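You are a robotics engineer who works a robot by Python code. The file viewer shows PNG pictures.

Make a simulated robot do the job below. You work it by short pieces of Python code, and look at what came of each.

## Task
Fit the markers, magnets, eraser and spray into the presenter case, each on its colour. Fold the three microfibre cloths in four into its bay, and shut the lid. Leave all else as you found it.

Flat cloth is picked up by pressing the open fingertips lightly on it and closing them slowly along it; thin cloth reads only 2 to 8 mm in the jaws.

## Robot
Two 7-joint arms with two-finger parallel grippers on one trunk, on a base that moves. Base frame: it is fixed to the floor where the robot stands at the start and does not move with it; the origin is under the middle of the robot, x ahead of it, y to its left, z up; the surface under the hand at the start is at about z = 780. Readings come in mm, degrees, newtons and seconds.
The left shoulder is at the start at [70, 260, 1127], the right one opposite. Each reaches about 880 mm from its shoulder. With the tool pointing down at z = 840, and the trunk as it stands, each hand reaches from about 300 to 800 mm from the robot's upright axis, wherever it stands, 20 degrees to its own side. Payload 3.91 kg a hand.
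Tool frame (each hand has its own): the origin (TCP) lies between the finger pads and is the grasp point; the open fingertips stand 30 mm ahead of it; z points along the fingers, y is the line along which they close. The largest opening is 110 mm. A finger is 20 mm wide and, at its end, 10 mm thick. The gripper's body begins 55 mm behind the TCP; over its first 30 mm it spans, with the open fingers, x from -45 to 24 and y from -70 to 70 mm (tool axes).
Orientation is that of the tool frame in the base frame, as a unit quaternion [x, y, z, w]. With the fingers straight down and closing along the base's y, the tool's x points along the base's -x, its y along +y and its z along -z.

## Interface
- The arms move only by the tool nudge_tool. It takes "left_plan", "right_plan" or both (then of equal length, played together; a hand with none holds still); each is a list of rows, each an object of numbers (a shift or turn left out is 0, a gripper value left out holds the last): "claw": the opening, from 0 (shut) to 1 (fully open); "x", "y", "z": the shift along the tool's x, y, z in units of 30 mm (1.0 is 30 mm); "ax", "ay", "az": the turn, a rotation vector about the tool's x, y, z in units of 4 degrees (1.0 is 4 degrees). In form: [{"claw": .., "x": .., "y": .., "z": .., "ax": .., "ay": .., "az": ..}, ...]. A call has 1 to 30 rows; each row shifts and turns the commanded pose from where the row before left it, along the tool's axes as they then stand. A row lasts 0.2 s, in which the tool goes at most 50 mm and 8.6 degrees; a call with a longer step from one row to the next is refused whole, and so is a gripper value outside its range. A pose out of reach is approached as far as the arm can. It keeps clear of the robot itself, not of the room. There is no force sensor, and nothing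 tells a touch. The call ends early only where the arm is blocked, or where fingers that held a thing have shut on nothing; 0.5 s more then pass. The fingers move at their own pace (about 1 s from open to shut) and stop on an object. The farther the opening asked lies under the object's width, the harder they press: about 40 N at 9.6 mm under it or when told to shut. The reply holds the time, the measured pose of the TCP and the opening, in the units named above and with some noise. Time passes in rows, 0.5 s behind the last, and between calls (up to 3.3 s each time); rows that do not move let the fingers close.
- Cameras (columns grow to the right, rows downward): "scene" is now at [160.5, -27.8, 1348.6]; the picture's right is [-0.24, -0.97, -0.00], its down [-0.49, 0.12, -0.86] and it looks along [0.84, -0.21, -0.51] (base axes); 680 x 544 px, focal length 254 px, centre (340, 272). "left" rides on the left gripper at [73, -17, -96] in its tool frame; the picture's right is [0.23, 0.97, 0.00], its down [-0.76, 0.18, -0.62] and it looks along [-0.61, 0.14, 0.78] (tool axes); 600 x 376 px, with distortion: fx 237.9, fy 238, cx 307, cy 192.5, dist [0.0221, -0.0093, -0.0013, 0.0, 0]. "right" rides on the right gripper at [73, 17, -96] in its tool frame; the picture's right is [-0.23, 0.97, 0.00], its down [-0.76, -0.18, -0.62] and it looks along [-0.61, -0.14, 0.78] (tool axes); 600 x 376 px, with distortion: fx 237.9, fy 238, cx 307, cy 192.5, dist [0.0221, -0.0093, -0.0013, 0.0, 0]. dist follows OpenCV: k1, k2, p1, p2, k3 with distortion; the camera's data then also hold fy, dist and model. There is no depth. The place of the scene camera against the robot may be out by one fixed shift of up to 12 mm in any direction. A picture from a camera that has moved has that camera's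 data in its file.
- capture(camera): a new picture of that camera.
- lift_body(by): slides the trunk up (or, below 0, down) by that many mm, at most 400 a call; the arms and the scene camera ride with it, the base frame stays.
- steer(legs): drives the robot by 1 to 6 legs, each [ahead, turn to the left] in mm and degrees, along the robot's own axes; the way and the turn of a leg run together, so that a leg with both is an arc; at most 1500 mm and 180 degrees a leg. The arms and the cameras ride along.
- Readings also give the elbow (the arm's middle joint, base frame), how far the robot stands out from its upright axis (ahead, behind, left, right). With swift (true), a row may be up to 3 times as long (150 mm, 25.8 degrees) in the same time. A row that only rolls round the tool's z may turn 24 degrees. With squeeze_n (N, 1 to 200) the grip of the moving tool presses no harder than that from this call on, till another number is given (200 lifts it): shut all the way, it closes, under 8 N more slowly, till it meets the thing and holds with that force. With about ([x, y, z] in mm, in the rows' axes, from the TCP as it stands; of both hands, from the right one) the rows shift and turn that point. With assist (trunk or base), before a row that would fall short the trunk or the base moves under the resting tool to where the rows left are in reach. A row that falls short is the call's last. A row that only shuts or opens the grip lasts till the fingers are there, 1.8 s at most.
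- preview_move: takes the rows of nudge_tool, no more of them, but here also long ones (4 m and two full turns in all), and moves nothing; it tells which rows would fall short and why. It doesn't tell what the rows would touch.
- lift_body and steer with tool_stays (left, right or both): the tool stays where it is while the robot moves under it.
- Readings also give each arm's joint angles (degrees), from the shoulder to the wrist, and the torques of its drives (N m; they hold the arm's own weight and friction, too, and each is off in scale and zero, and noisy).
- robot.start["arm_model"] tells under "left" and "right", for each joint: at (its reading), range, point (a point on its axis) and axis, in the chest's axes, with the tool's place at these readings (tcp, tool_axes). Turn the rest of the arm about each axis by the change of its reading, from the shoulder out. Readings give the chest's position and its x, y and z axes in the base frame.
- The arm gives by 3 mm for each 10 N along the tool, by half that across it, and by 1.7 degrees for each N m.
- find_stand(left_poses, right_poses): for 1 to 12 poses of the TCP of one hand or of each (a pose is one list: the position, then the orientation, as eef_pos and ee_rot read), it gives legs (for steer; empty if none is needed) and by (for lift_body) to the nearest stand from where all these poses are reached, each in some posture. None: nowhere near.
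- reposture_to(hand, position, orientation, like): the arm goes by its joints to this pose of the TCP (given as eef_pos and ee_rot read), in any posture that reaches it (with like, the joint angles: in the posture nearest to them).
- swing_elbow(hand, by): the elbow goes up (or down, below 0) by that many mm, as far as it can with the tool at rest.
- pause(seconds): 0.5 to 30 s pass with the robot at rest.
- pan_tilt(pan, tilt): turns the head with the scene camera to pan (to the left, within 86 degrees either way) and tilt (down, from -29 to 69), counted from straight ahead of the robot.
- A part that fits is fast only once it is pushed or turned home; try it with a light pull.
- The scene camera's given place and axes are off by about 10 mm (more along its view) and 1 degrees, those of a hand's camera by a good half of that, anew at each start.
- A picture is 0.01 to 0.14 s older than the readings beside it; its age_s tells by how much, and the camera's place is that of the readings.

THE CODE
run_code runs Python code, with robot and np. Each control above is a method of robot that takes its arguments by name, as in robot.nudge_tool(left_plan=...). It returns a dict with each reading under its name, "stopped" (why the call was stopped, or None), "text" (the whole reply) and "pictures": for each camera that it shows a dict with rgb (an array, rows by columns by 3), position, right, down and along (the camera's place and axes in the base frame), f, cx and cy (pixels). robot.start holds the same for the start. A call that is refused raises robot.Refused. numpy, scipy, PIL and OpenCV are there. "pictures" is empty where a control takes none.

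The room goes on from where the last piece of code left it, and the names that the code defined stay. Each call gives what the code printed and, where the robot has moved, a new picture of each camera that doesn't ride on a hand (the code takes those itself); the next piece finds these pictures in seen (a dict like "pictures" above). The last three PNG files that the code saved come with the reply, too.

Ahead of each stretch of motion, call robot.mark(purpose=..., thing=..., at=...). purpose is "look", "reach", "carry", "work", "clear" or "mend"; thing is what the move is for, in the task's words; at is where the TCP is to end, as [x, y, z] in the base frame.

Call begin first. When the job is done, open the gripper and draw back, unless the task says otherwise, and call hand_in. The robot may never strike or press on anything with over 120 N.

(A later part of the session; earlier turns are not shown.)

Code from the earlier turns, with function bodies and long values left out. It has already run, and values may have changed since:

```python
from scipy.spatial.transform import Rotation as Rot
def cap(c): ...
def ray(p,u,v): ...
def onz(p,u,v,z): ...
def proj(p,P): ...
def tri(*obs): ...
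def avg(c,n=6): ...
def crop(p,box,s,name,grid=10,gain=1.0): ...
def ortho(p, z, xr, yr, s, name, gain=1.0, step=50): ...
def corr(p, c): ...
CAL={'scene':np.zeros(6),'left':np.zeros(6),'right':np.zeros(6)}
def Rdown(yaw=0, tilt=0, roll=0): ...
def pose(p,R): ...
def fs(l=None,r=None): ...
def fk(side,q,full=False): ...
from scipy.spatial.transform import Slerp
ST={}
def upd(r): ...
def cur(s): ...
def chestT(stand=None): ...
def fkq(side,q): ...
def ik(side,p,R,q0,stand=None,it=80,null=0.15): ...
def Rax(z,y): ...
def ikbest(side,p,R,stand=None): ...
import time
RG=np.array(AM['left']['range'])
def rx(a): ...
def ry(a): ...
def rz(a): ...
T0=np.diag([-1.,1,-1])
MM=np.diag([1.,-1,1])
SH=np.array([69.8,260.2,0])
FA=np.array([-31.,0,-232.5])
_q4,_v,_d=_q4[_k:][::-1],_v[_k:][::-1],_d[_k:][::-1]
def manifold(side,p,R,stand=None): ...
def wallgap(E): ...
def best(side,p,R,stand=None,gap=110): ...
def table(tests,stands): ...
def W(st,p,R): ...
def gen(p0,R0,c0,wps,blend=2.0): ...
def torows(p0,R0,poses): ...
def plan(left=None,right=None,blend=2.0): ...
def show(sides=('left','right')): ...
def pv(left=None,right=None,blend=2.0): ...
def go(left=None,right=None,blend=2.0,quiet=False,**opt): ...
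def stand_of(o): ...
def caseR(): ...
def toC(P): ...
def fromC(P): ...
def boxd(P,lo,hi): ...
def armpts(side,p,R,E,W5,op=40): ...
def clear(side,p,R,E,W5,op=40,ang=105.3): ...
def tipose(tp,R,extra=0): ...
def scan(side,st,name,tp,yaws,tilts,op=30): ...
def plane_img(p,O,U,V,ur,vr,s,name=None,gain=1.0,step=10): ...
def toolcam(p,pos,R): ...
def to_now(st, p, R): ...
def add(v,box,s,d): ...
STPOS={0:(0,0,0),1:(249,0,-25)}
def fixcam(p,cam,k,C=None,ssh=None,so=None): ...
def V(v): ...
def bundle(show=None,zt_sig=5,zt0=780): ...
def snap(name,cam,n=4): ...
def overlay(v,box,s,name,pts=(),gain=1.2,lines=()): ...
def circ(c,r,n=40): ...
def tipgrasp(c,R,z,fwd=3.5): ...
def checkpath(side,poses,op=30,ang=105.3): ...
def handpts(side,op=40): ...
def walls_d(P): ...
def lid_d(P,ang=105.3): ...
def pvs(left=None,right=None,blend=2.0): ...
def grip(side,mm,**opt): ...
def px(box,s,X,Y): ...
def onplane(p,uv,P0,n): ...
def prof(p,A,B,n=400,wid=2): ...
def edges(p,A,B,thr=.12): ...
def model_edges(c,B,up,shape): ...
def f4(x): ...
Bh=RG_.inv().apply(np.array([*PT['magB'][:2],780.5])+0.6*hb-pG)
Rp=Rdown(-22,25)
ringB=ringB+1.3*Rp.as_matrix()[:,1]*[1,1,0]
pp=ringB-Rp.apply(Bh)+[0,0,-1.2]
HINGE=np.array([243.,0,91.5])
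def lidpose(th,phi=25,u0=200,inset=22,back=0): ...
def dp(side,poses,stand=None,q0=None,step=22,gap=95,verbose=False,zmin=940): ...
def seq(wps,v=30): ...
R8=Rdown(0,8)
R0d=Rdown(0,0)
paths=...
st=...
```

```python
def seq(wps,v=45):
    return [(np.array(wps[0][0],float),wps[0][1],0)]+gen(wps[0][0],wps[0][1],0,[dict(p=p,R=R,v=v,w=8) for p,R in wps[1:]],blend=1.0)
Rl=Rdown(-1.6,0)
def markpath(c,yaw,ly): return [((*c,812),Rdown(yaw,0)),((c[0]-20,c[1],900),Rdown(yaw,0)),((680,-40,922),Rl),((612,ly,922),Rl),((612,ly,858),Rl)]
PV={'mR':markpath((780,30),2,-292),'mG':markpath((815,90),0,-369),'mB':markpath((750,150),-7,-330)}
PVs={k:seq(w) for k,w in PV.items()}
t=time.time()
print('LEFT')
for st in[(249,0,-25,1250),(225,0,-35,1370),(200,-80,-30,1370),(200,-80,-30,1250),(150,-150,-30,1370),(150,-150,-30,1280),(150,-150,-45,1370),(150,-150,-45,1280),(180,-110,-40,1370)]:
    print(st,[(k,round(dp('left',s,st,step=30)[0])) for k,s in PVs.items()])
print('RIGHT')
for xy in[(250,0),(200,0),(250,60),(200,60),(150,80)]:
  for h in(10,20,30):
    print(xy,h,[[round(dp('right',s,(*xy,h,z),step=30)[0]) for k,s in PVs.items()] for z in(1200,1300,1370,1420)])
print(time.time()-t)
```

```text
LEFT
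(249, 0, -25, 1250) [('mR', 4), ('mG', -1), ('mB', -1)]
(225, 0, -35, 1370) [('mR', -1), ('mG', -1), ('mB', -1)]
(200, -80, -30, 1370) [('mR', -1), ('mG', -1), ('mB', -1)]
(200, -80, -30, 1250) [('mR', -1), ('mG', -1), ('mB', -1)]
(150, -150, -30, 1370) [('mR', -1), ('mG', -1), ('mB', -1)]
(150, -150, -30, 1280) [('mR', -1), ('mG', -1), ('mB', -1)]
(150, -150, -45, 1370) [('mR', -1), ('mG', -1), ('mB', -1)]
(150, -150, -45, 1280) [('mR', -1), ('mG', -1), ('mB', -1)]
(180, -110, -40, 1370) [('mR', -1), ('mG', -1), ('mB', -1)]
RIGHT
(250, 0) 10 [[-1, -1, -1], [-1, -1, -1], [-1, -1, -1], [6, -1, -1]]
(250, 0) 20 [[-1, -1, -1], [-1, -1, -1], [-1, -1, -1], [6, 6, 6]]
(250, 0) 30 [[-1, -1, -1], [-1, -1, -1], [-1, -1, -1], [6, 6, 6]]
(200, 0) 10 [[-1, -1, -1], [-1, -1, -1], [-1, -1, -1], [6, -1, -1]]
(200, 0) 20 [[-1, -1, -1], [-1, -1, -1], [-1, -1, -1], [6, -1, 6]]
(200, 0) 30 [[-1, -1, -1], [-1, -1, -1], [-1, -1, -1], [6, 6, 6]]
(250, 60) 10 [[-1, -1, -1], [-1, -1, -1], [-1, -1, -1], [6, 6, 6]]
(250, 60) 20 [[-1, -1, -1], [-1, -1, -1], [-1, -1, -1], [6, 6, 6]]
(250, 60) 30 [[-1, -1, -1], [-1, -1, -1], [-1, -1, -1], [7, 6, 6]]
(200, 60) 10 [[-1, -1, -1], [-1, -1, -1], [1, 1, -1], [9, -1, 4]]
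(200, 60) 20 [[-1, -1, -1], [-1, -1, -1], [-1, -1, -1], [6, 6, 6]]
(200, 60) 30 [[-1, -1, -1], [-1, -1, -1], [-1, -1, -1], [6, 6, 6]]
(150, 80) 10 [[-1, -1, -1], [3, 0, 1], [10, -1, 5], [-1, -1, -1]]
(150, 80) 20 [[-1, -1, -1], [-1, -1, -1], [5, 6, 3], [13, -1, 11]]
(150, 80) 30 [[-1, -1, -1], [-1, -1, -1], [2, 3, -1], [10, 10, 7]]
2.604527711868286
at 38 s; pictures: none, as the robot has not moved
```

```python
def markpath(c,yaw,ly,t=14): return [((*c,812),Rdown(yaw,t)),((c[0]-20,c[1],900),Rdown(yaw,t+3)),((680,-40,922),Rdown(0,t+8)),((605,ly,922),Rdown(-1.6,t+5)),((605,ly,858),Rdown(-1.6,t))]
PV={'mR':markpath((773,30),2,-292),'mG':markpath((808,90),0,-369),'mB':markpath((743,150),-7,-330),
'mag':[((866,-365,826),R8),((850,-365,925),Rdown(0,20)),((650,-360,945),Rdown(0,32)),((470,-360,955),Rdown(0,32)),((425,-360,915),Rdown(0,20)),((425,-360,826),R8)],
'era':[((852,-181,822),Rdown(-7,8)),((840,-190,930),Rdown(-7,20)),((650,-230,955),Rdown(0,32)),((470,-260,965),Rdown(0,32)),((420,-270,925),Rdown(0,20)),((420,-270,822),R8)],
'mK':[((845,-83,812),Rdown(6,8)),((830,-100,925),Rdown(6,20)),((650,-260,945),Rdown(0,32)),((470,-400,955),Rdown(0,32)),((425,-440,915),Rdown(0,20)),((425,-440,812),R8)],
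'toK':[((425,-440,812),Rdown(0,14)),((440,-430,925),Rdown(0,22)),((595,-410,925),Rdown(0,20)),((605,-408,858),Rdown(-1.6,14))],
'toE':[((420,-270,822),Rdown(0,10)),((440,-300,935),Rdown(0,22)),((585,-460,935),Rdown(0,20)),((595,-462,865),Rdown(-1.6,10))],
'toRing':[((425,-360,826),Rdown(0,20)),((440,-360,925),Rdown(0,24)),((680,-405,925),Rdown(0,22)),((700,-408,865),Rdown(-1.6,20))]}
PVs={k:seq(w) for k,w in PV.items()}
def lidpose(th,phi=25,u0=200,inset=22,back=0):
    a=np.radians(th);u=np.array([-np.cos(a),0,np.sin(a)]);n=np.array([np.sin(a),0,np.cos(a)])
    z=-np.array([0,1.,0])*np.cos(np.radians(phi))-u*np.sin(np.radians(phi))
    tip=HINGE+u0*u+1.5*n+[0,-inset,0]
    return fromC(tip-(30+back)*z),caseR()*Rax(z,n)
print(list(PVs))
for xy in[(249,0)]:
  for h in(8,14,20):
    for z in(1380,1400,1422):
      st=(*xy,h,z)
      print(st,[round(dp('right',s,st,step=30)[0]) for k,s in PVs.items()],'lid',[round(dp('left',[lidpose(t,ph,u0=215) for t in np.arange(105,5,-8.)],st,step=30)[0]) for ph in(-10,5,20)])
```

```text
['mR', 'mG', 'mB', 'mag', 'era', 'mK', 'toK', 'toE', 'toRing']
(249, 0, 8, 1380) [-1, 13, 8, 2, -1, -1, -1, -1, -1] lid [28, 30, 28]
(249, 0, 8, 1400) [16, 13, 7, -1, -1, -1, 8, -1, 9] lid [26, 29, 27]
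(249, 0, 8, 1422) [8, 5, 4, -1, 4, -1, 18, 7, -1] lid [23, 27, 26]
(249, 0, 14, 1380) [-1, -1, -1, -1, -1, -1, -1, 0, -1] lid [17, 20, 18]
(249, 0, 14, 1400) [-1, -1, -1, -1, -1, -1, 4, -1, -1] lid [14, 18, 16]
(249, 0, 14, 1422) [-1, 6, -1, -1, -1, -1, 16, -1, 5] lid [-1, 15, 14]
(249, 0, 20, 1380) [-1, -1, -1, -1, -1, -1, -1, 0, -1] lid [-1, 7, 6]
(249, 0, 20, 1400) [-1, -1, -1, -1, -1, -1, 6, 0, -1] lid [-1, 2, 3]
(249, 0, 20, 1422) [-1, -1, -1, -1, 4, -1, 14, -1, 6] lid [-1, -1, -1]
at 38 s; pictures: none, as the robot has not moved
```

```python
st=(249,0,14,1422)
for k in('mag','mR'):
  print(k)
  for p,R,_ in PVs[k][::1]:
    Q,E,W5,mg=manifold('right',p,R,st);ok=(Q[:,1]<88)&(wallgap(E)>95)
    lo=ok&(Q[:,5]<-50)
    f=lambda m:('-' if not m.any() else f"{mg[m].max():.0f} {Q[m][np.argmax(mg[m])].round().astype(int).tolist()} Ez{E[m][np.argmax(mg[m]),2]:.0f} n{m.sum()}")
    print(p.round().astype(int).tolist(),'down:',f(lo),'| other:',f(ok&~lo))
```

```text
mag
[866, -365, 826] down: 44 [20, 21, 18, 54, -40, -67, 29] Ez1104 n88 | other: 44 [55, 45, -100, 54, -40, -4, 115] Ez1249 n104
[863, -365, 846] down: 42 [17, 19, 23, 63, -41, -71, 27] Ez1092 n97 | other: 45 [56, 49, -99, 63, -39, -9, 117] Ez1265 n94
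[856, -365, 888] down: 37 [14, 14, 33, 76, -47, -77, 27] Ez1077 n114 | other: 46 [57, 57, -97, 78, -38, -18, 119] Ez1292 n76
[842, -365, 922] down: 31 [14, 8, 43, 87, -53, -82, 24] Ez1066 n128 | other: 48 [57, 63, -96, 90, -36, -25, 121] Ez1312 n58
[802, -364, 930] down: 23 [12, 0, 54, 97, -59, -84, 19] Ez1056 n139 | other: 45 [35, 67, -69, 99, -38, -35, 115] Ez1286 n40
[760, -363, 934] down: 26 [-8, 46, 0, 106, -58, -51, 91] Ez1158 n103 | other: 37 [-3, 59, -19, 107, -46, -46, 101] Ez1215 n25
[717, -362, 938] down: 30 [-19, 43, 8, 114, -52, -53, 85] Ez1151 n85 | other: 29 [-18, 56, -9, 115, -39, -50, 94] Ez1210 n15
[675, -361, 943] down: 23 [-26, 25, 25, 121, -57, -56, 69] Ez1106 n45 | other: -
[632, -360, 946] down: 19 [-29, 13, 36, 125, -60, -55, 59] Ez1092 n20 | other: -
[590, -360, 948] down: 15 [-32, 6, 44, 129, -66, -53, 55] Ez1092 n5 | other: -
[547, -360, 951] down: - | other: -
[504, -360, 953] down: - | other: 10 [-38, -10, 60, 134, -72, -42, 43] Ez1115 n3
[465, -360, 949] down: - | other: 8 [-58, 59, -38, 134, 54, -39, 37] Ez1287 n1
[436, -360, 925] down: 5 [36, -13, 140, 131, 15, -110, -139] Ez1105 n2 | other: -
[425, -360, 889] down: 10 [16, 61, -137, 125, 74, -51, 63] Ez1224 n6 | other: 19 [-3, 67, -108, 125, 61, -49, 61] Ez1245 n15
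[425, -360, 846] down: 26 [12, 65, -118, 118, 39, -51, 85] Ez1240 n39 | other: 26 [-4, 67, -96, 118, 32, -50, 81] Ez1247 n20
[425, -360, 826] down: 21 [-45, -1, 36, 113, -49, -55, 33] Ez1135 n80 | other: 30 [9, 65, -109, 114, 25, -50, 93] Ez1237 n25
mR
[773, 30, 812] down: 32 [41, 9, -73, 60, -49, -52, 123] Ez1144 n85 | other: 32 [43, 9, -76, 59, -50, -50, 125] Ez1148 n31
[768, 30, 833] down: 33 [35, 10, -60, 66, -51, -62, 115] Ez1123 n94 | other: 29 [49, 10, -87, 65, -55, -46, 141] Ez1175 n25
[759, 30, 875] down: 30 [25, 7, -40, 78, -53, -79, 103] Ez1090 n110 | other: 19 [52, 12, -86, 75, -65, -49, 153] Ez1191 n18
[740, 18, 904] down: 27 [18, 5, -30, 89, -57, -88, 99] Ez1071 n109 | other: 7 [81, -1, -139, 91, -46, -27, -165] Ez1338 n11
[710, -11, 913] down: 24 [11, 13, -44, 103, 1, -91, 57] Ez1059 n62 | other: 12 [78, 5, -133, 100, -55, -38, -160] Ez1322 n14
[682, -43, 921] down: 23 [8, 20, -48, 111, 1, -92, 63] Ez1065 n53 | other: 17 [75, 8, -130, 108, -64, -47, -153] Ez1305 n9
[667, -83, 922] down: 24 [3, 24, -44, 117, 1, -91, 61] Ez1068 n50 | other: 10 [77, 10, -137, 115, -60, -50, -149] Ez1315 n4
[655, -125, 922] down: 25 [-8, 11, -11, 119, -53, -90, 81] Ez1049 n49 | other: -
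[642, -166, 922] down: 21 [2, 34, -60, 123, 60, -88, 19] Ez1095 n44 | other: -
[630, -208, 922] down: 19 [-13, 28, -38, 125, 61, -85, -1] Ez1081 n40 | other: -
[618, -250, 922] down: 17 [-21, 8, -11, 127, 63, -84, -35] Ez1060 n44 | other: -
[607, -286, 916] down: 18 [-18, 45, -13, 126, -63, -66, 115] Ez1154 n33 | other: -
[605, -292, 879] down: 26 [-23, 36, -3, 118, -57, -64, 95] Ez1125 n84 | other: -
[605, -292, 858] down: 30 [-23, 32, -2, 114, -53, -64, 87] Ez1114 n110 | other: -
at 38 s; pictures: none, as the robot has not moved
```

```python
def seq(wps,v=25):
    return [(np.array(wps[0][0],float),wps[0][1],0)]+gen(wps[0][0],wps[0][1],0,[dict(p=p,R=R,v=v,w=4) for p,R in wps[1:]],blend=3.0)
def markpath(c,yaw,ly,t=14): return [((*c,812),Rdown(yaw,t)),((c[0]-20,c[1],895),Rdown(yaw,t+5)),((680,-40,915),Rdown(0,30)),((600,ly,915),Rdown(-1.6,30)),((605,ly,858),Rdown(-1.6,t))]
def back(y,z): return [((650,y,935),Rdown(0,35)),((470,y,945),Rdown(0,52)),((420,y,890),Rdown(0,36)),((420,y,z),R8)]
PV={'mR':markpath((773,30),2,-292),'mG':markpath((808,90),0,-369),'mB':markpath((743,150),-7,-330),
'mag':[((866,-365,826),R8),((850,-365,915),Rdown(0,18))]+back(-360,826),
'era':[((852,-181,822),Rdown(-7,8)),((840,-190,920),Rdown(-7,18))]+back(-260,822),
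'mK':[((845,-83,812),Rdown(6,8)),((830,-100,915),Rdown(6,18))]+back(-300,812),
'toK':[((420,-400,812),Rdown(0,14)),((430,-400,915),Rdown(0,42)),((595,-410,915),Rdown(0,30)),((605,-408,858),Rdown(-1.6,14))],
'toE':[((420,-270,822),Rdown(0,14)),((430,-300,925),Rdown(0,45)),((585,-460,925),Rdown(0,32)),((595,-462,865),Rdown(-1.6,14))],
'toRing':[((420,-360,826),Rdown(0,20)),((435,-360,915),Rdown(0,42)),((680,-405,915),Rdown(0,25)),((700,-408,865),Rdown(-1.6,20))]}
PVs={k:seq(w) for k,w in PV.items()}
print(list(PVs))
for xy in[(249,0)]:
  for h in(6,11,16):
    for z in(1370,1395,1420):
      st=(*xy,h,z)
      print(st,[round(dp('right',s,st,step=30)[0]) for k,s in PVs.items()],'lid',[round(dp('left',[lidpose(t,ph,u0=215) for t in np.arange(105,5,-8.)],st,step=30)[0]) for ph in(5,)])
```

```text
['mR', 'mG', 'mB', 'mag', 'era', 'mK', 'toK', 'toE', 'toRing']
(249, 0, 6, 1370) [-1, -1, -1, -1, -1, -1, -1, -1, -1] lid [34]
(249, 0, 6, 1395) [15, 10, 4, -1, -1, -1, 16, -1, 9] lid [32]
(249, 0, 6, 1420) [20, 6, 0, 15, 12, 15, 21, 16, 19] lid [30]
(249, 0, 11, 1370) [-1, -1, -1, -1, -1, -1, -1, -1, -1] lid [26]
(249, 0, 11, 1395) [-1, 15, -1, -1, -1, -1, 12, -1, 8] lid [24]
(249, 0, 11, 1420) [19, 15, 9, 12, -1, 12, 13, 10, 16] lid [21]
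(249, 0, 16, 1370) [-1, -1, -1, -1, -1, -1, 3, -1, -1] lid [17]
(249, 0, 16, 1395) [-1, -1, -1, -1, -1, -1, 8, -1, 7] lid [14]
(249, 0, 16, 1420) [5, 12, 1, 8, -1, 8, 10, 2, 12] lid [10]
at 38 s; pictures: none, as the robot has not moved
```

```python
STA=(249,0,9,1424)
def to_now(st,p,R,dz=0):
    x,y,_=ST['chest position'];h=np.degrees(np.arctan2(ST['chest axes'][0][1],ST['chest axes'][0][0]));A=Rot.from_euler('z',h-st[2],degrees=True)
    return A.apply(np.array(p,float)-[st[0],st[1],0])+[x,y,dz],A*R
pl,Rl_=lidpose(105.3,10,215);print(pl.round(),Rl_.as_matrix().round(2).tolist())
p0,R0_=cur('left')
pi_,Rend=to_now(STA,(650,130,1085),Rl_,-54)
print(pi_.round(),np.degrees((R0_.inv()*Rend).as_rotvec()).round())
for f in(.35,.5,.7):
    Rm=Slerp([0,1],Rot.concatenate([Rdown(-30,25),Rend]))(f)
    path=[dict(p=p0+[-12,5,34],v=22),dict(p=(680,-305,925),R=Rdown(-30,25)),dict(p=pi_,R=Rm,c=30)]
    print(f,Rm.as_matrix().round(2).T.tolist(),pvs(left=path))
    G=plan(left=path)[1]['left'];m,Q,E=dp('left',G,q0=np.array(ST['left_joint angles']),step=30);print(m,None if m<0 else Q[-1].round())
m,Q,E=dp('left',[lidpose(t,10,u0=215) for t in np.arange(105,5,-8.)],STA,step=30);print(m,Q[[0,6,-1]].round())
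# right arm: straight joint path
q0=np.array(ST['right_joint angles'])
for P,t in[((480,-300,1010),55),((450,-260,1010),60),((450,-330,1040),70)]:
  Q,E,W5,mg=manifold('right',P,Rdown(0,t),STA);ok=(Q[:,1]<45)&(np.abs(Q[:,4])<45)
  k=np.argmax(np.where(ok,mg,-1));q1=Q[k];print(P,t,q1.round(),round(mg[k]))
  for h in(-25,9):
    c,Rc=chestT((249,0,h,1424));o=[]
    for f in np.linspace(0,1,21):
        Pt,Rt,pts,ax=fkq('right',q0+f*(q1-q0));Pt=Rc@Pt+c;pts=pts@Rc.T+c
        A,r=armpts('right',Pt,Rot.from_matrix(Rc@Rt),pts[3],pts[4],110);r[-1]=65
        o.append([*Pt,(wallgap(A)-r).min(),(lid_d(A)-r).min()])
    o=np.array(o);d=o[-1,:3]-o[0,:3];d/=np.linalg.norm(d);dev=np.linalg.norm(np.cross(o[:,:3]-o[0,:3],d),axis=1).max()
    print('  h',h,'wall',o[:,3].min().round(),'lid',o[:,4].min().round(),'dev',dev.round(),'zmin',o[:,2].min().round())
```

```text
[ 823.  -52. 1084.] [[-0.25, 0.96, -0.07], [0.18, -0.03, -0.98], [-0.95, -0.26, -0.17]]
[ 655. -115. 1031.] [ 89. -25.  54.]
0.35 [[-0.53, 0.58, -0.61], [0.84, 0.48, -0.27], [0.14, -0.66, -0.74]] 10 every row is in reach
9.215278074529607 [   8.   -0.  -37.  131.   70. -106.  -55.]
0.5 [[-0.42, 0.57, -0.71], [0.91, 0.24, -0.34], [-0.02, -0.78, -0.62]] 12 every row is in reach
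9.192165770281719 [ 59.  43. -92. 127. -24. -31.  97.]
0.7 [[-0.27, 0.5, -0.82], [0.93, -0.09, -0.36], [-0.26, -0.86, -0.44]] 14 every row is in reach
9.224183570132254 [ 30.  40. -49. 117. -46.  -6.  72.]
24.809810606209197 [[  65.    2. -100.   49.   -7.   50.   73.]
 [  50.   21.  -97.   96.   -3.   13.   13.]
 [  34.   15. -115.   75.   26.   28.  -41.]]
(480, -300, 1010) 55 [-61.  31. -25. 138.  45. -18.   7.] 5
  h -25 wall 12.0 lid 291.0 dev 105.0 zmin 1010.0
  h 9 wall -6.0 lid 71.0 dev 105.0 zmin 1010.0
(450, -260, 1010) 60 [-59.  29. -39. 135.  56.  -5.   1.] 7
  h -25 wall 13.0 lid 300.0 dev 109.0 zmin 1011.0
  h 9 wall -6.0 lid 83.0 dev 109.0 zmin 1011.0
Traceback (most recent call last):
  File "code53", line 19, in <module>
    k=np.argmax(np.where(ok,mg,-1));q1=Q[k];print(P,t,q1.round(),round(mg[k]))
ValueError: attempt to get argmax of an empty sequence
at 38 s; pictures: scene
```

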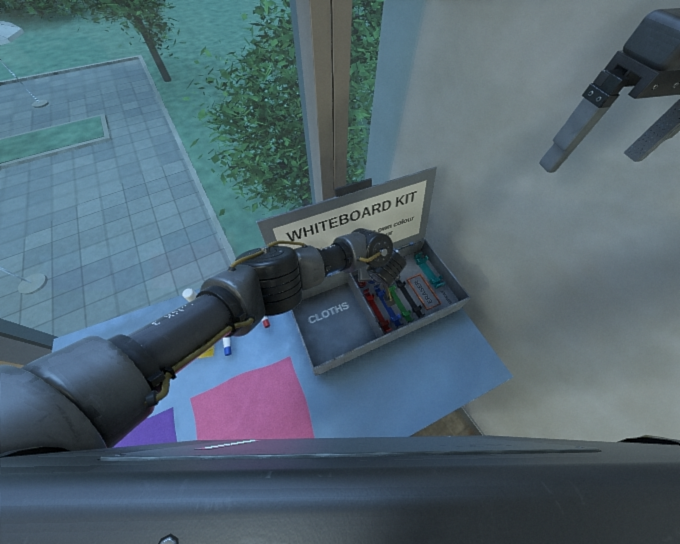

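```python
def jpath(side,q0,q1,stand,op=110):
    c,Rc=chestT(stand);o=[]
    for f in np.linspace(0,1,21):
        Pt,Rt,pts,ax=fkq(side,q0+f*(q1-q0));Pt=Rc@Pt+c;pts=pts@Rc.T+c
        A,r=armpts(side,Pt,Rot.from_matrix(Rc@Rt),pts[3],pts[4],op);r[-1]=65;w=wallgap(A)-r
        o.append([*Pt,w[:-6].min(),w[-6:].min(),(lid_d(A)-r).min()])
    o=np.array(o);d=o[-1,:3]-o[0,:3];d/=np.linalg.norm(d);dev=np.linalg.norm(np.cross(o[:,:3]-o[0,:3],d),axis=1).max()
    return dict(hand=o[:,3].min().round(),arm=o[:,4].min().round(),lid=o[:,5].min().round(),dev=dev.round(),zmin=o[:,2].min().round())
for P,yaw,t in[((425,-300,930),0,50),((425,-220,930),0,50),((425,-220,930),20,50)]:
  Q,E,W5,mg=manifold('right',P,Rdown(yaw,t),STA);ok=np.nonzero((Q[:,1]<70)&(mg>10))[0];ok=ok[np.argsort(Q[ok,2])]
  print(P,yaw,t,len(ok))
  for k in ok[::max(1,len(ok)//6)]:
    print('  ',Q[k].round().astype(int).tolist(),round(mg[k]),E[k].round().tolist(),{a:float(b) for a,b in jpath('right',q0,Q[k],(249,0,-25,1424)).items()})
```

```text
(425, -300, 930) 0 50 1
   [-52, 38, -46, 123, 61, -12, 17] 14 [163.0, -496.0, 1215.0] {'hand': 18.0, 'arm': 10.0, 'lid': 284.0, 'dev': 154.0, 'zmin': 930.0}
(425, -220, 930) 0 50 2
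   [-41, 30, -62, 123, 73, -14, 4] 11 [174.0, -442.0, 1156.0] {'hand': 14.0, 'arm': 8.0, 'lid': 281.0, 'dev': 168.0, 'zmin': 930.0}
   [-48, 25, -49, 123, 61, -13, 3] 18 [132.0, -424.0, 1175.0] {'hand': 16.0, 'arm': 9.0, 'lid': 285.0, 'dev': 162.0, 'zmin': 930.0}
(425, -220, 930) 20 50 3
   [-33, 44, -73, 123, 66, -14, 7] 18 [246.0, -511.0, 1176.0] {'hand': 14.0, 'arm': 9.0, 'lid': 296.0, 'dev': 166.0, 'zmin': 930.0}
   [-37, 43, -67, 124, 62, -14, 7] 20 [229.0, -509.0, 1182.0] {'hand': 15.0, 'arm': 10.0, 'lid': 296.0, 'dev': 164.0, 'zmin': 930.0}
   [-50, 37, -45, 124, 44, -12, 5] 16 [164.0, -489.0, 1205.0] {'hand': 19.0, 'arm': 12.0, 'lid': 298.0, 'dev': 156.0, 'zmin': 930.0}
at 38 s; pictures: none, as the robot has not moved
```

```python
crop(V('S2'),(440,360,520,445),10,'a.png',gain=1.6)
crop(V('S3'),(440,385,510,445),12,'b.png',gain=1.6)
_man0=manifold
_psi=np.radians(np.arange(-180,180,2.5))
def manifold(side,p,R,stand=None):
    Qa,Ea,Wa,ma=_man0(side,p,R,stand)
    c,Rc=chestT(stand); pt=Rc.T@(np.array(p,float)-c); Rt=Rc.T@R.as_matrix()
    if side=='right': pt=MM@pt;Rt=MM@Rt@MM
    R7=Rt@T0; W6=pt+190*R7[:,2]; W5=np.tile(W6+77*R7[:,2],(len(_psi),1))
    ref=np.array([0.3,1,0.2])
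    for it in range(25):
        v=SH-W5;d=np.linalg.norm(v,axis=1);e=v/d[:,None]
        a=ref-e*(e@ref)[:,None];a/=np.linalg.norm(a,axis=1)[:,None];y=a*np.cos(_psi)[:,None]+np.cross(e,a)*np.sin(_psi)[:,None]
        vx=np.interp(d,_d,_v[:,0]);vz=np.interp(d,_d,_v[:,2]);an=np.arctan2(vx,vz);w=np.cross(y,e)
        z4=e*np.cos(an)[:,None]-w*np.sin(an)[:,None];x4=np.cross(y,z4);R4=np.stack([x4,y,z4],-1)
        M=np.einsum('nji,jk->nik',R4,R7)
        q5=np.arctan2(-M[:,1,2],M[:,2,2]);q6=-np.arcsin(np.clip(M[:,0,2],-1,1));q7=np.arctan2(-M[:,0,1],M[:,0,0])
        z5=np.einsum('nij,nj->ni',R4,rx(q5)[:,:,2]);Wn=W6+77*z5;err=np.linalg.norm(Wn-W5,axis=1);W5=W5+.7*(Wn-W5)
    q4=np.interp(d,_d,_q4);R3=R4@ry(q4);E=W5-np.einsum('nij,j->ni',R4,FA)
    q2=np.arcsin(np.clip(-R3[:,1,2],-1,1)); q1=-np.arctan2(R3[:,0,2],R3[:,2,2]); q3=np.arctan2(R3[:,1,0],R3[:,1,1])
    Q=np.degrees(np.c_[q1,q2,q3,q4,q5,q6,q7]);mg=np.minimum(Q-RG[:,0],RG[:,1]-Q).min(1);ok=(mg>0)&(err<.5)&(d<_d[-1])&(d>_d[0])
    if side=='right': E=E@MM;W5=W5@MM
    return np.r_[Qa,Q[ok]],np.r_[Ea,E[ok]@Rc.T+c],np.r_[Wa,W5[ok]@Rc.T+c],np.r_[ma,mg[ok]]
Q,E,W5,mg=manifold('right',(425,-300,930),Rdown(0,50),STA);print(len(Q),Q[-1].round(),chestT(STA)[1]@fkq('right',Q[-1])[0]+chestT(STA)[0])
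for h in(6,10,14):
    st=(249,0,h,1424)
    print(st,[round(dp('right',s,st,step=25)[0]) for k,s in PVs.items()])
```

```text
59 [-56. -22.  37. 123. -35. -10.   4.] [ 425.18550375 -299.49179161  930.03289836]
(249, 0, 6, 1424) [21, 5, -1, 18, 15, 16, 22, 18, 21]
(249, 0, 10, 1424) [20, 13, 7, 18, 14, 15, 20, 12, 21]
(249, 0, 14, 1424) [7, 20, 13, 15, 14, 15, 14, 6, 17]
at 38 s; pictures: a.png, b.png
```

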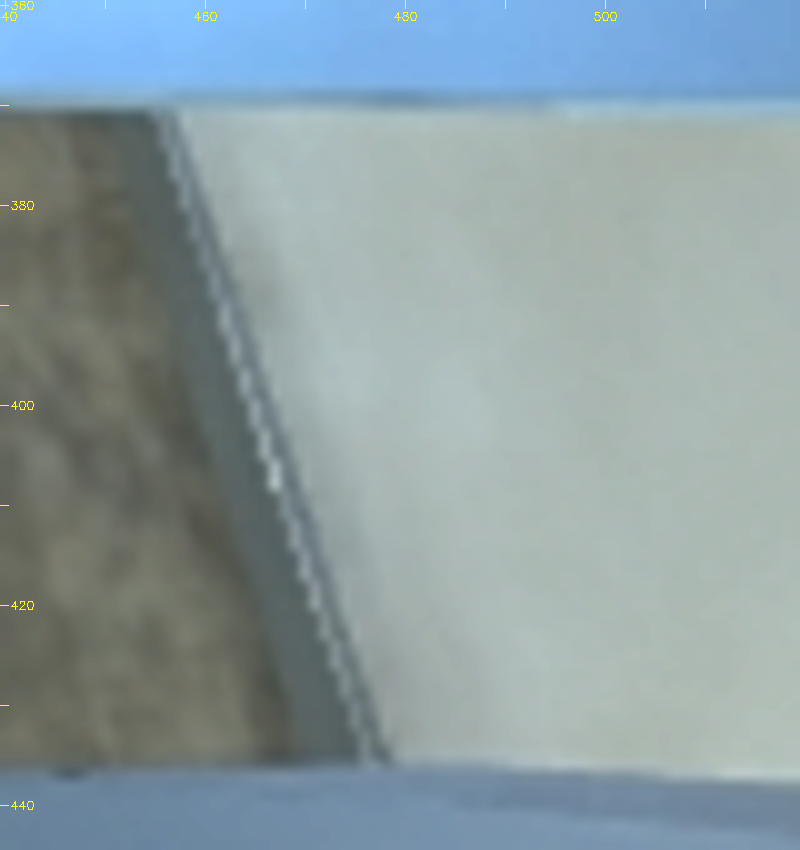

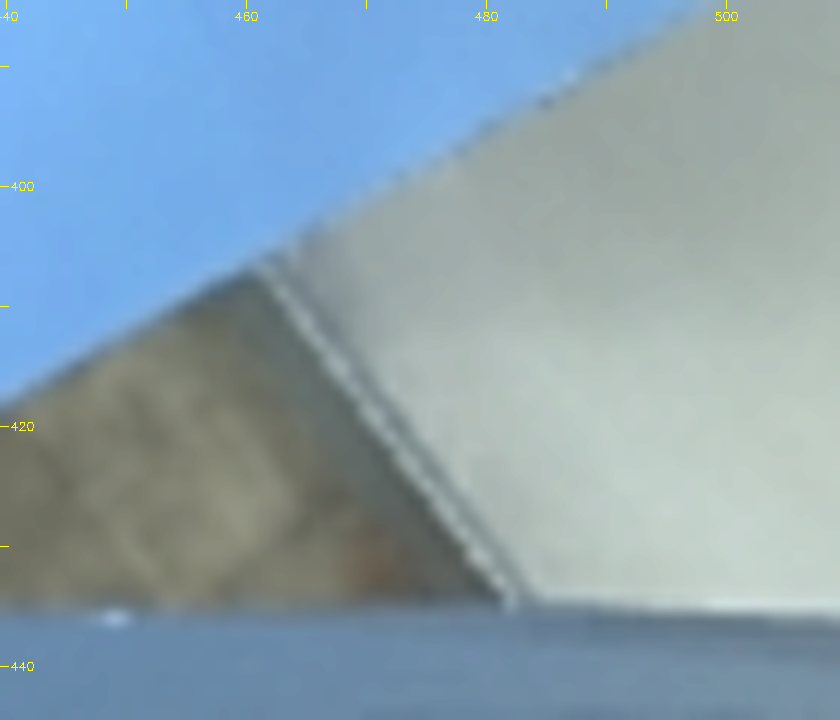

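```python
c=V('S2');b=(440,360)
A=onz(c,*px(b,10,112,112),0);B=onz(c,*px(b,10,295,765),0);print(A.round(),B.round())
d=(A-B)/np.linalg.norm(A-B);n=np.array([-d[1],d[0],0])
h=[onplane(c,px(b,10,*q),A,n)[2] for q in[(158,112),(364,765)]];print(h)
Wl=[onz(c,*px(b,10,*q),np.mean(h)) for q in[(178,112),(395,765)]];print(np.round(Wl))
print(onz(V('S3'),*px((440,385),12,300,245),np.mean(h)).round(),onz(V('S3'),*px((440,385),12,540,600),np.mean(h)).round())
```

```text
[ 410. -652.    0.] [  92. -669.    0.]
[np.float64(59.19617278624105), np.float64(77.81742074447334)]
[[ 398. -660.   69.]
 [  94. -689.   69.]]
[ 184. -690.   69.] [  39. -693.   69.]
at 38 s; pictures: none, as the robot has not moved
```

```python
def wallgap(E): return E[...,1]-(-686+0.06*(E[...,0]-100))
PV['magG']=[((854,-424,826),R8),((840,-420,915),Rdown(0,18))]+back(-400,826)
PV['spraySlot']=[((620,-400,950),Rdown(0,25)),((655,-520,930),Rdown(0,20)),((655,-523,866),Rdown(-1.6,14))]
PVs={k:seq(w) for k,w in PV.items()}
print(list(PVs))
for st in[(249,40,4,1424),(249,40,9,1424),(249,70,0,1424),(249,70,6,1424),(270,60,0,1424),(270,60,6,1424),(230,60,6,1410),(230,60,11,1410)]:
    print(st,[round(dp('right',s,st,step=25)[0]) for k,s in PVs.items()],'lid',round(dp('left',[lidpose(t,5,u0=215) for t in np.arange(105,5,-8.)],st,step=30)[0]))
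```

```text
['mR', 'mG', 'mB', 'mag', 'era', 'mK', 'toK', 'toE', 'toRing', 'magG', 'spraySlot']
(249, 40, 4, 1424) [22, 11, 7, 22, 16, 17, 26, 20, 23, 23, 27] lid 28
(249, 40, 9, 1424) [20, 19, 14, 18, 15, 17, 22, 19, 23, 18, 25] lid 19
(249, 70, 0, 1424) [25, 10, 7, 23, 17, 19, 29, 21, 26, -1, 31] lid 30
(249, 70, 6, 1424) [22, 20, 15, 21, 17, 19, 26, 22, 26, 22, 29] lid 20
(270, 60, 0, 1424) [22, 12, 8, 23, 16, 18, 28, 21, 25, 26, 28] lid 34
(270, 60, 6, 1424) [20, 21, 15, 18, 16, 18, 24, 21, 24, 20, 26] lid 25
(230, 60, 6, 1410) [21, 17, 13, 21, 14, 16, 26, 18, 23, 23, 28] lid 19
(230, 60, 11, 1410) [19, 21, 19, 16, 14, 16, 20, 18, 21, 20, 27] lid 6
at 38 s; pictures: none, as the robot has not moved
```

```python
STA=(261,63,6,1424)
p0,R0_=cur('left')
pi_,Rend=to_now(STA,(660,140,1085),Rl_,-54)
Rm=Slerp([0,1],Rot.concatenate([Rdown(-30,25),Rend]))(.6)
path=[dict(p=p0+[-12,5,34],v=22),dict(p=(680,-300,925),R=Rdown(-34,25),c=24),dict(p=pi_,R=Rm,c=40)]
t=pvs(left=path);print(pi_.round(),t)
assert 'every row' in t
robot.mark(purpose='clear',thing='blue magnet',at=[float(v) for v in pi_])
grip('left',24)
go(left=path)
snap('S5','scene');crop(V('S5'),(330,240,450,340),9,'b.png',gain=1.4)
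robot.mark(purpose='reach',thing='lid of the case',at=[float(v) for v in pl])
upd(robot.steer(legs=[[-120,0]]));upd(robot.lift_body(by=53));show()
```

```text
[ 631. -138. 1031.] 13 every row is in reach
grip {'left': 24.3} None
left rows 13 miss [-1.3, -0.4, 0.0] 0.37
left p [629.9, -138.2, 1031.0] z [-0.101, -0.838, -0.536] y [0.929, 0.114, -0.353] open 38.2 
   q [46.6, 40.9, -79.1, 124.7, -25.8, -25.7, 85.8] el [721.0, 316.0, 1165.0] 
   tq [14.52, 2.53, 6.43, 5.47, 1.48, 0.47, 0.09]
t 42.1 base [251.2, 0.1, -24.9] chest [248.9, -0.0, 1370.7] stopped None
left p [522.0, -88.1, 1082.9] z [-0.1, -0.838, -0.536] y [0.93, 0.113, -0.35] open 38.2 
   q [46.3, 40.9, -79.0, 124.7, -25.5, -25.9, 85.2] el [611.0, 367.0, 1217.0] 
   tq [15.25, 2.93, 6.73, 5.85, 1.55, 0.39, 0.08]
right p [392.6, -407.2, 1433.0] z [0.0, 0.002, -1.0] y [0.256, 0.967, 0.002] open 110.0 
   q [-22.6, 144.3, 45.4, 117.1, -69.5, 45.9, 148.6] el [141.0, -459.0, 1711.0] 
   tq [16.29, 9.62, 4.6, -4.46, -0.28, 0.12, -0.01]
t 45.2 base [140.4, 49.3, -24.8] chest [141.2, 49.6, 1423.8] stopped None
at 45 s; pictures: scene, b.png
```

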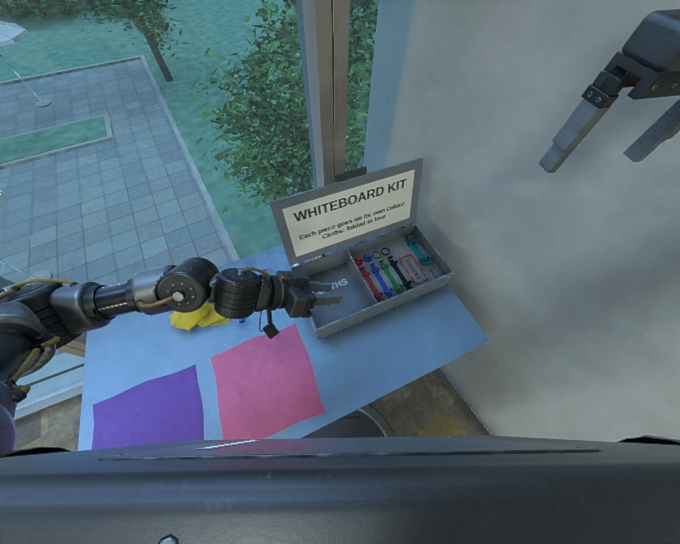

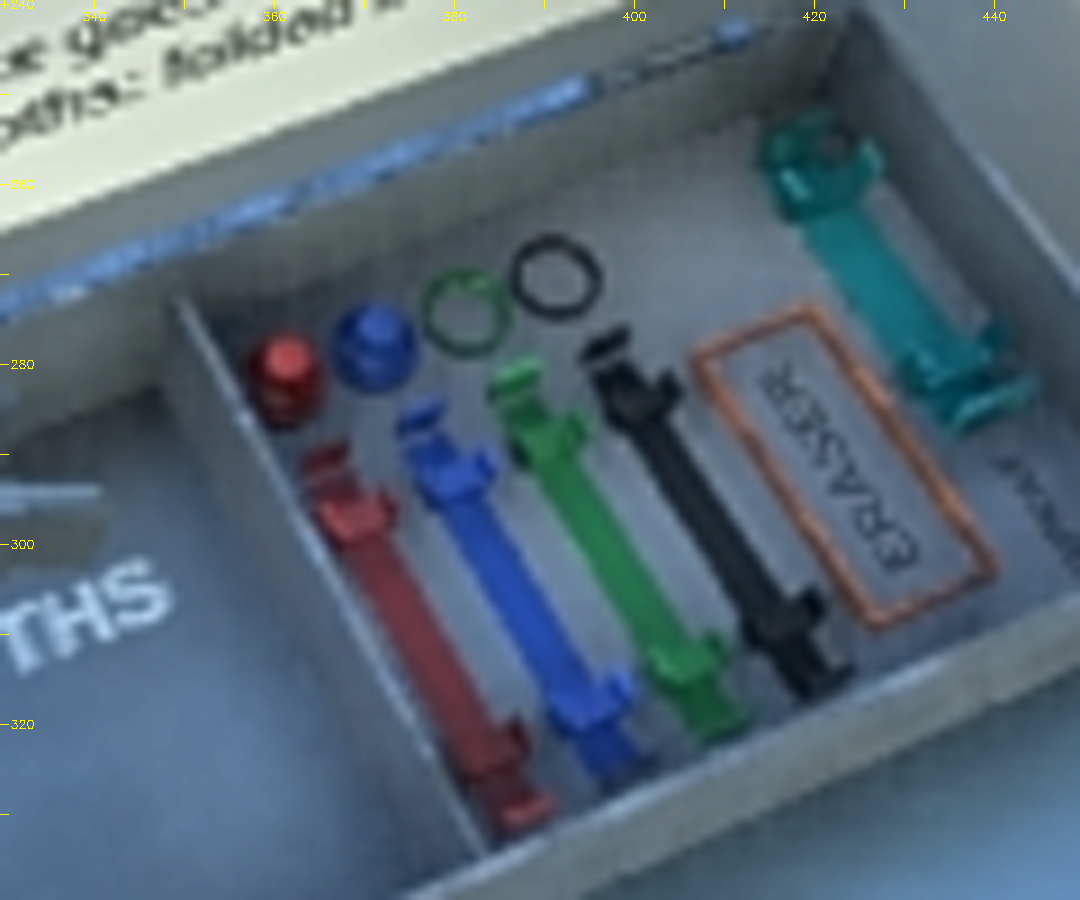

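```python
PARK=(np.array([425.,-300,935]),Rdown(0,50))
s_=seq([PARK,((480,-320,945),Rdown(0,50)),((650,-360,935),Rdown(0,35)),((850,-365,915),Rdown(0,18)),((866,-365,826),R8)])
m,Q,E=dp('right',s_,STA,step=25);print(m);print(Q[::4].round())
Qm,Em,W5,mg=manifold('right',*PARK,STA);o=np.argsort(Qm[:,2]);q0=np.array(ST['right_joint angles'])
here=(141,49.6,-24.8,1424)
for k in o[::5]: print(Qm[k].round().astype(int).tolist(),round(mg[k]),Em[k].round().tolist(),{a:float(b) for a,b in jpath('right',q0,Qm[k],here).items()})
```

```text
16.74645507380651
[[ -49.   52.  -53.  121.   66.  -11.   29.]
 [ -44.   58.  -52.  123.   63.  -20.   33.]
 [ -27.   69.  -52.  123.   43.  -37.   53.]
 [  10.   75.  -69.  115.    4.  -42.   87.]
 [  37.   67.  -76.   99.  -29.  -33.  105.]
 [  55.   54.  -89.   73.  -41.  -17.  108.]
 [  61.   36. -116.   43.  -35.    8.  115.]]
[-31, 56, -81, 120, 83, -14, 30] 1 [271.0, -497.0, 1220.0] {'hand': 50.0, 'arm': 43.0, 'lid': 395.0, 'dev': 163.0, 'zmin': 935.0}
[-42, 54, -65, 120, 73, -13, 29] 11 [235.0, -494.0, 1235.0] {'hand': 56.0, 'arm': 46.0, 'lid': 390.0, 'dev': 158.0, 'zmin': 935.0}
[-51, 51, -50, 121, 63, -11, 28] 15 [199.0, -485.0, 1248.0] {'hand': 60.0, 'arm': 45.0, 'lid': 388.0, 'dev': 153.0, 'zmin': 935.0}
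[-58, 46, -38, 121, 54, -10, 27] 8 [166.0, -471.0, 1257.0] {'hand': 62.0, 'arm': 43.0, 'lid': 388.0, 'dev': 149.0, 'zmin': 935.0}
[-63, 41, -26, 122, 44, -9, 26] 3 [132.0, -449.0, 1264.0] {'hand': 63.0, 'arm': 43.0, 'lid': 392.0, 'dev': 145.0, 'zmin': 935.0}
[-66, 34, -17, 122, 34, -8, 24] 0 [103.0, -423.0, 1267.0] {'hand': 63.0, 'arm': 43.0, 'lid': 396.0, 'dev': 141.0, 'zmin': 935.0}
[-64, 1, 23, 122, -16, -7, 16] 2 [33.0, -239.0, 1233.0] {'hand': 47.0, 'arm': 41.0, 'lid': 429.0, 'dev': 136.0, 'zmin': 935.0}
[-61, -5, 31, 122, -26, -7, 14] 5 [39.0, -203.0, 1218.0] {'hand': 43.0, 'arm': 38.0, 'lid': 435.0, 'dev': 140.0, 'zmin': 935.0}
[-57, -11, 39, 122, -36, -8, 13] 9 [50.0, -169.0, 1200.0] {'hand': 39.0, 'arm': 36.0, 'lid': 441.0, 'dev': 146.0, 'zmin': 935.0}
[-51, -17, 50, 121, -48, -9, 11] 6 [74.0, -132.0, 1178.0] {'hand': 34.0, 'arm': 35.0, 'lid': 451.0, 'dev': 158.0, 'zmin': 935.0}
[-47, -20, 57, 121, -55, -10, 10] 3 [91.0, -114.0, 1164.0] {'hand': 32.0, 'arm': 34.0, 'lid': 458.0, 'dev': 168.0, 'zmin': 935.0}
[-41, -23, 66, 121, -65, -11, 9] 0 [119.0, -93.0, 1145.0] {'hand': 24.0, 'arm': 33.0, 'lid': 468.0, 'dev': 184.0, 'zmin': 935.0}
at 45 s; pictures: none, as the robot has not moved
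```

```python
pn,Rn=to_now(STA,*PARK)
robot.mark(purpose='reach',thing='pieces behind the case',at=[425,-300,935])
r=upd(robot.reposture_to(hand='right',position=[float(v) for v in pn],orientation=[float(v) for v in Rn.as_quat()],like=[-49.,52,-53,121,66,-11,29]));show(('right',))
robot.mark(purpose='reach',thing='lid of the case',at=[float(v) for v in pl])
r=upd(robot.steer(legs=[[0,30.8],[121,0]]));show()
STPOS[2]=(ST['chest position'][0],ST['chest position'][1],6)
snap('S6','scene');snap('R6','right');snap('L12','left')
crop(V('R6'),(0,0,600,376),2,'a.png',grid=20,gain=1.3);crop(V('L12'),(0,0,600,376),2,'b.png',grid=20,gain=1.2)
```

```text
Traceback (most recent call last):
  File "code60", line 3, in <module>
    r=upd(robot.reposture_to(hand='right',position=[float(v) for v in pn],orientation=[float(v) for v in Rn.as_quat()],like=[-49.,52,-53,121,66,-11,29]));show(('right',))
          ~~~~~~~~~~~~~~~~~~^^^^^^^^^^^^^^^^^^^^^^^^^^^^^^^^^^^^^^^^^^^^^^^^^^^^^^^^^^^^^^^^^^^^^^^^^^^^^^^^^^^^^^^^^^^^^^^^^^^^^^^^^^^^^^^^^^^^^^^^^^^^
Refused: it found no way there; nothing moved
at 45 s; pictures: scene
```

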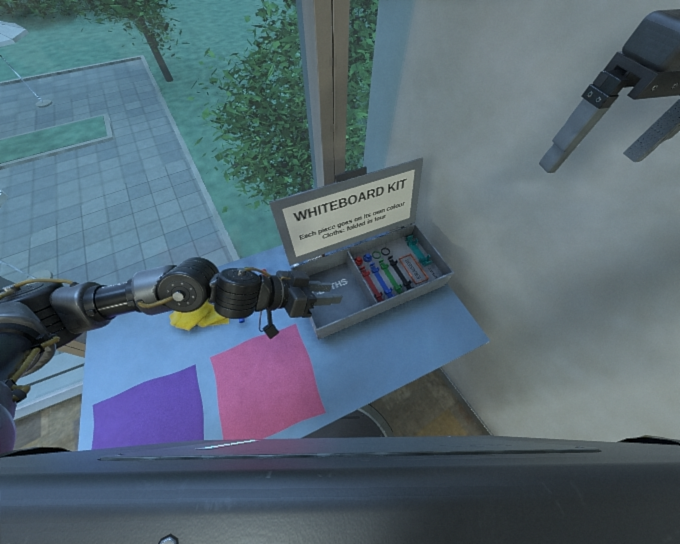

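```python
cands=[]
for P,yaw,t in[((425,-300,935),0,50),((440,-240,930),0,45),((460,-200,935),10,42),((440,-260,900),0,35),((520,-200,940),10,35),((600,-150,940),10,28),((430,-200,900),20,35)]:
    Qm,Em,W5,mg=manifold('right',P,Rdown(yaw,t),STA);ok=np.nonzero((mg>12)&(Qm[:,2]<0)&(Qm[:,1]<80))[0]
    if not len(ok): print(P,'none');continue
    ok=ok[np.argsort(Qm[ok,2])]
    for k in ok[[0,len(ok)//2,-1]]:
        print(P,yaw,t,Qm[k].round().astype(int).tolist(),round(mg[k]),{a:float(b) for a,b in jpath('right',q0,Qm[k],here).items()})
print(fs(r=[pose(pn,Rn)]))
```

```text
(425, -300, 935) 0 50 [-44, 54, -62, 120, 71, -12, 29] 13 {'hand': 57.0, 'arm': 46.0, 'lid': 389.0, 'dev': 157.0, 'zmin': 935.0}
(425, -300, 935) 0 50 [-49, 52, -53, 121, 66, -11, 29] 17 {'hand': 59.0, 'arm': 45.0, 'lid': 388.0, 'dev': 154.0, 'zmin': 935.0}
(425, -300, 935) 0 50 [-53, 50, -47, 121, 61, -11, 28] 13 {'hand': 61.0, 'arm': 44.0, 'lid': 388.0, 'dev': 152.0, 'zmin': 935.0}
(440, -240, 930) 0 45 [-39, 46, -63, 126, 70, -23, 16] 14 {'hand': 66.0, 'arm': 48.0, 'lid': 385.0, 'dev': 154.0, 'zmin': 930.0}
(440, -240, 930) 0 45 [-47, 43, -50, 126, 61, -22, 16] 18 {'hand': 69.0, 'arm': 46.0, 'lid': 385.0, 'dev': 150.0, 'zmin': 930.0}
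(440, -240, 930) 0 45 [-53, 38, -39, 127, 51, -21, 15] 13 {'hand': 70.0, 'arm': 45.0, 'lid': 387.0, 'dev': 146.0, 'zmin': 930.0}
(460, -200, 935) 10 42 [-27, 48, -75, 130, 72, -30, 9] 12 {'hand': 69.0, 'arm': 50.0, 'lid': 388.0, 'dev': 152.0, 'zmin': 935.0}
(460, -200, 935) 10 42 [-44, 42, -48, 130, 52, -29, 9] 14 {'hand': 75.0, 'arm': 47.0, 'lid': 387.0, 'dev': 146.0, 'zmin': 935.0}
(460, -200, 935) 10 42 [-54, 31, -27, 130, 32, -29, 8] 12 {'hand': 75.0, 'arm': 46.0, 'lid': 395.0, 'dev': 143.0, 'zmin': 935.0}
(440, -260, 900) 0 35 [-26, 54, -77, 124, 71, -36, 27] 13 {'hand': 57.0, 'arm': 50.0, 'lid': 392.0, 'dev': 178.0, 'zmin': 900.0}
(440, -260, 900) 0 35 [-44, 47, -48, 125, 53, -34, 25] 19 {'hand': 65.0, 'arm': 47.0, 'lid': 385.0, 'dev': 169.0, 'zmin': 900.0}
(440, -260, 900) 0 35 [-54, 38, -28, 125, 37, -33, 23] 12 {'hand': 67.0, 'arm': 45.0, 'lid': 388.0, 'dev': 163.0, 'zmin': 900.0}
(520, -200, 940) none
(600, -150, 940) 10 28 [49, 46, -132, 130, 46, -75, 69] 14 {'hand': 8.0, 'arm': 50.0, 'lid': 342.0, 'dev': 218.0, 'zmin': 939.0}
(600, -150, 940) 10 28 [-8, 43, -50, 130, 18, -74, 41] 14 {'hand': 35.0, 'arm': 54.0, 'lid': 369.0, 'dev': 204.0, 'zmin': 940.0}
(600, -150, 940) 10 28 [-28, 4, -2, 130, -10, -74, 11] 14 {'hand': 36.0, 'arm': 52.0, 'lid': 386.0, 'dev': 206.0, 'zmin': 941.0}
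(430, -200, 900) 20 35 [-11, 53, -98, 125, 71, -34, 17] 13 {'hand': 52.0, 'arm': 47.0, 'lid': 410.0, 'dev': 187.0, 'zmin': 900.0}
(430, -200, 900) 20 35 [-37, 50, -59, 125, 48, -32, 15] 19 {'hand': 64.0, 'arm': 48.0, 'lid': 398.0, 'dev': 174.0, 'zmin': 900.0}
(430, -200, 900) 20 35 [-54, 36, -27, 126, 22, -31, 11] 12 {'hand': 67.0, 'arm': 46.0, 'lid': 402.0, 'dev': 165.0, 'zmin': 900.0}
legs: []
by: 0.0
at 45 s; pictures: scene
```

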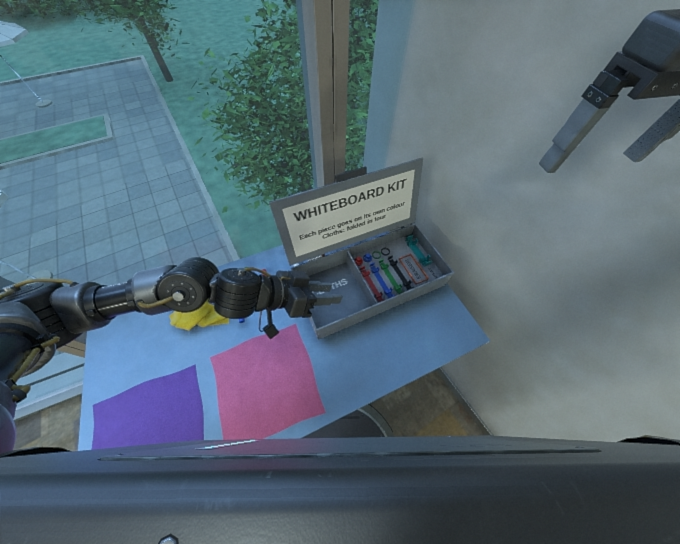

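```python
def repost(side,p,R,like=None):
    kw=dict(hand=side,position=[float(v) for v in p],orientation=[float(v) for v in R.as_quat()])
    if like is not None: kw['like']=[float(v) for v in like]
    try: upd(robot.reposture_to(**kw));return True
    except robot.Refused as e: print('refused',e);return False
for P,yaw,t,q in[((440,-240,930),0,45,[-47,43,-50,126,61,-22,16]),((460,-200,935),10,42,[-44,42,-48,130,52,-29,9]),((440,-260,900),0,35,[-44,47,-48,125,53,-34,25]),((430,-200,900),20,35,[-37,50,-59,125,48,-32,15])]:
    robot.mark(purpose='reach',thing='pieces behind the case',at=[float(v) for v in P])
    if repost('right',*to_now(STA,P,Rdown(yaw,t)),q): print(P);show(('right',));break
```

```text
refused it found no way there; nothing moved
refused it found no way there; nothing moved
refused it found no way there; nothing moved
refused it found no way there; nothing moved
at 45 s; pictures: scene
```

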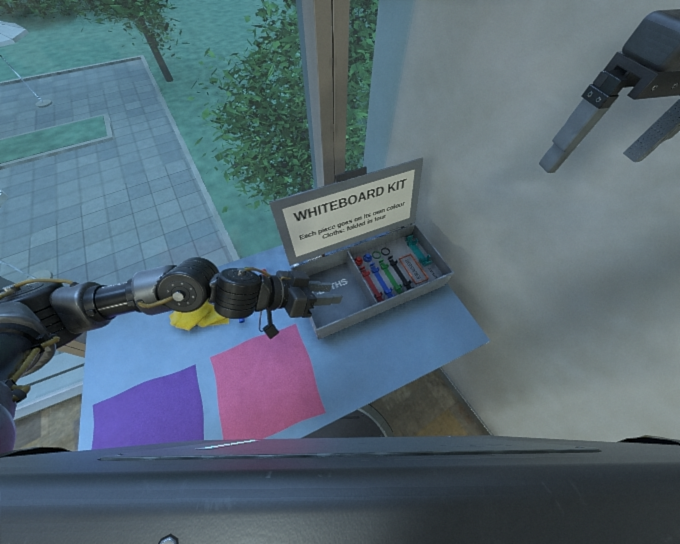

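```python
robot.mark(purpose='look',thing='wall beside the right arm')
upd(robot.pan_tilt(pan=-84,tilt=22))
Sw=avg('scene',3);cw=corr(Sw,CAL['scene'])
xs=np.linspace(-700,700,15)
overlay(cw,(0,0,680,544),2,'a.png',pts=[ST['right_elbow']],lines=[np.c_[xs,-686+.06*(xs-100),0*xs+z] for z in(69,)],gain=1.2)
print(cw['position'],ST['right_elbow'])
```

```text
[ 148.35039322  -83.58138597 1671.70035406] [140.0, -459.0, 1711.0]
at 47 s; pictures: scene, a.png
```

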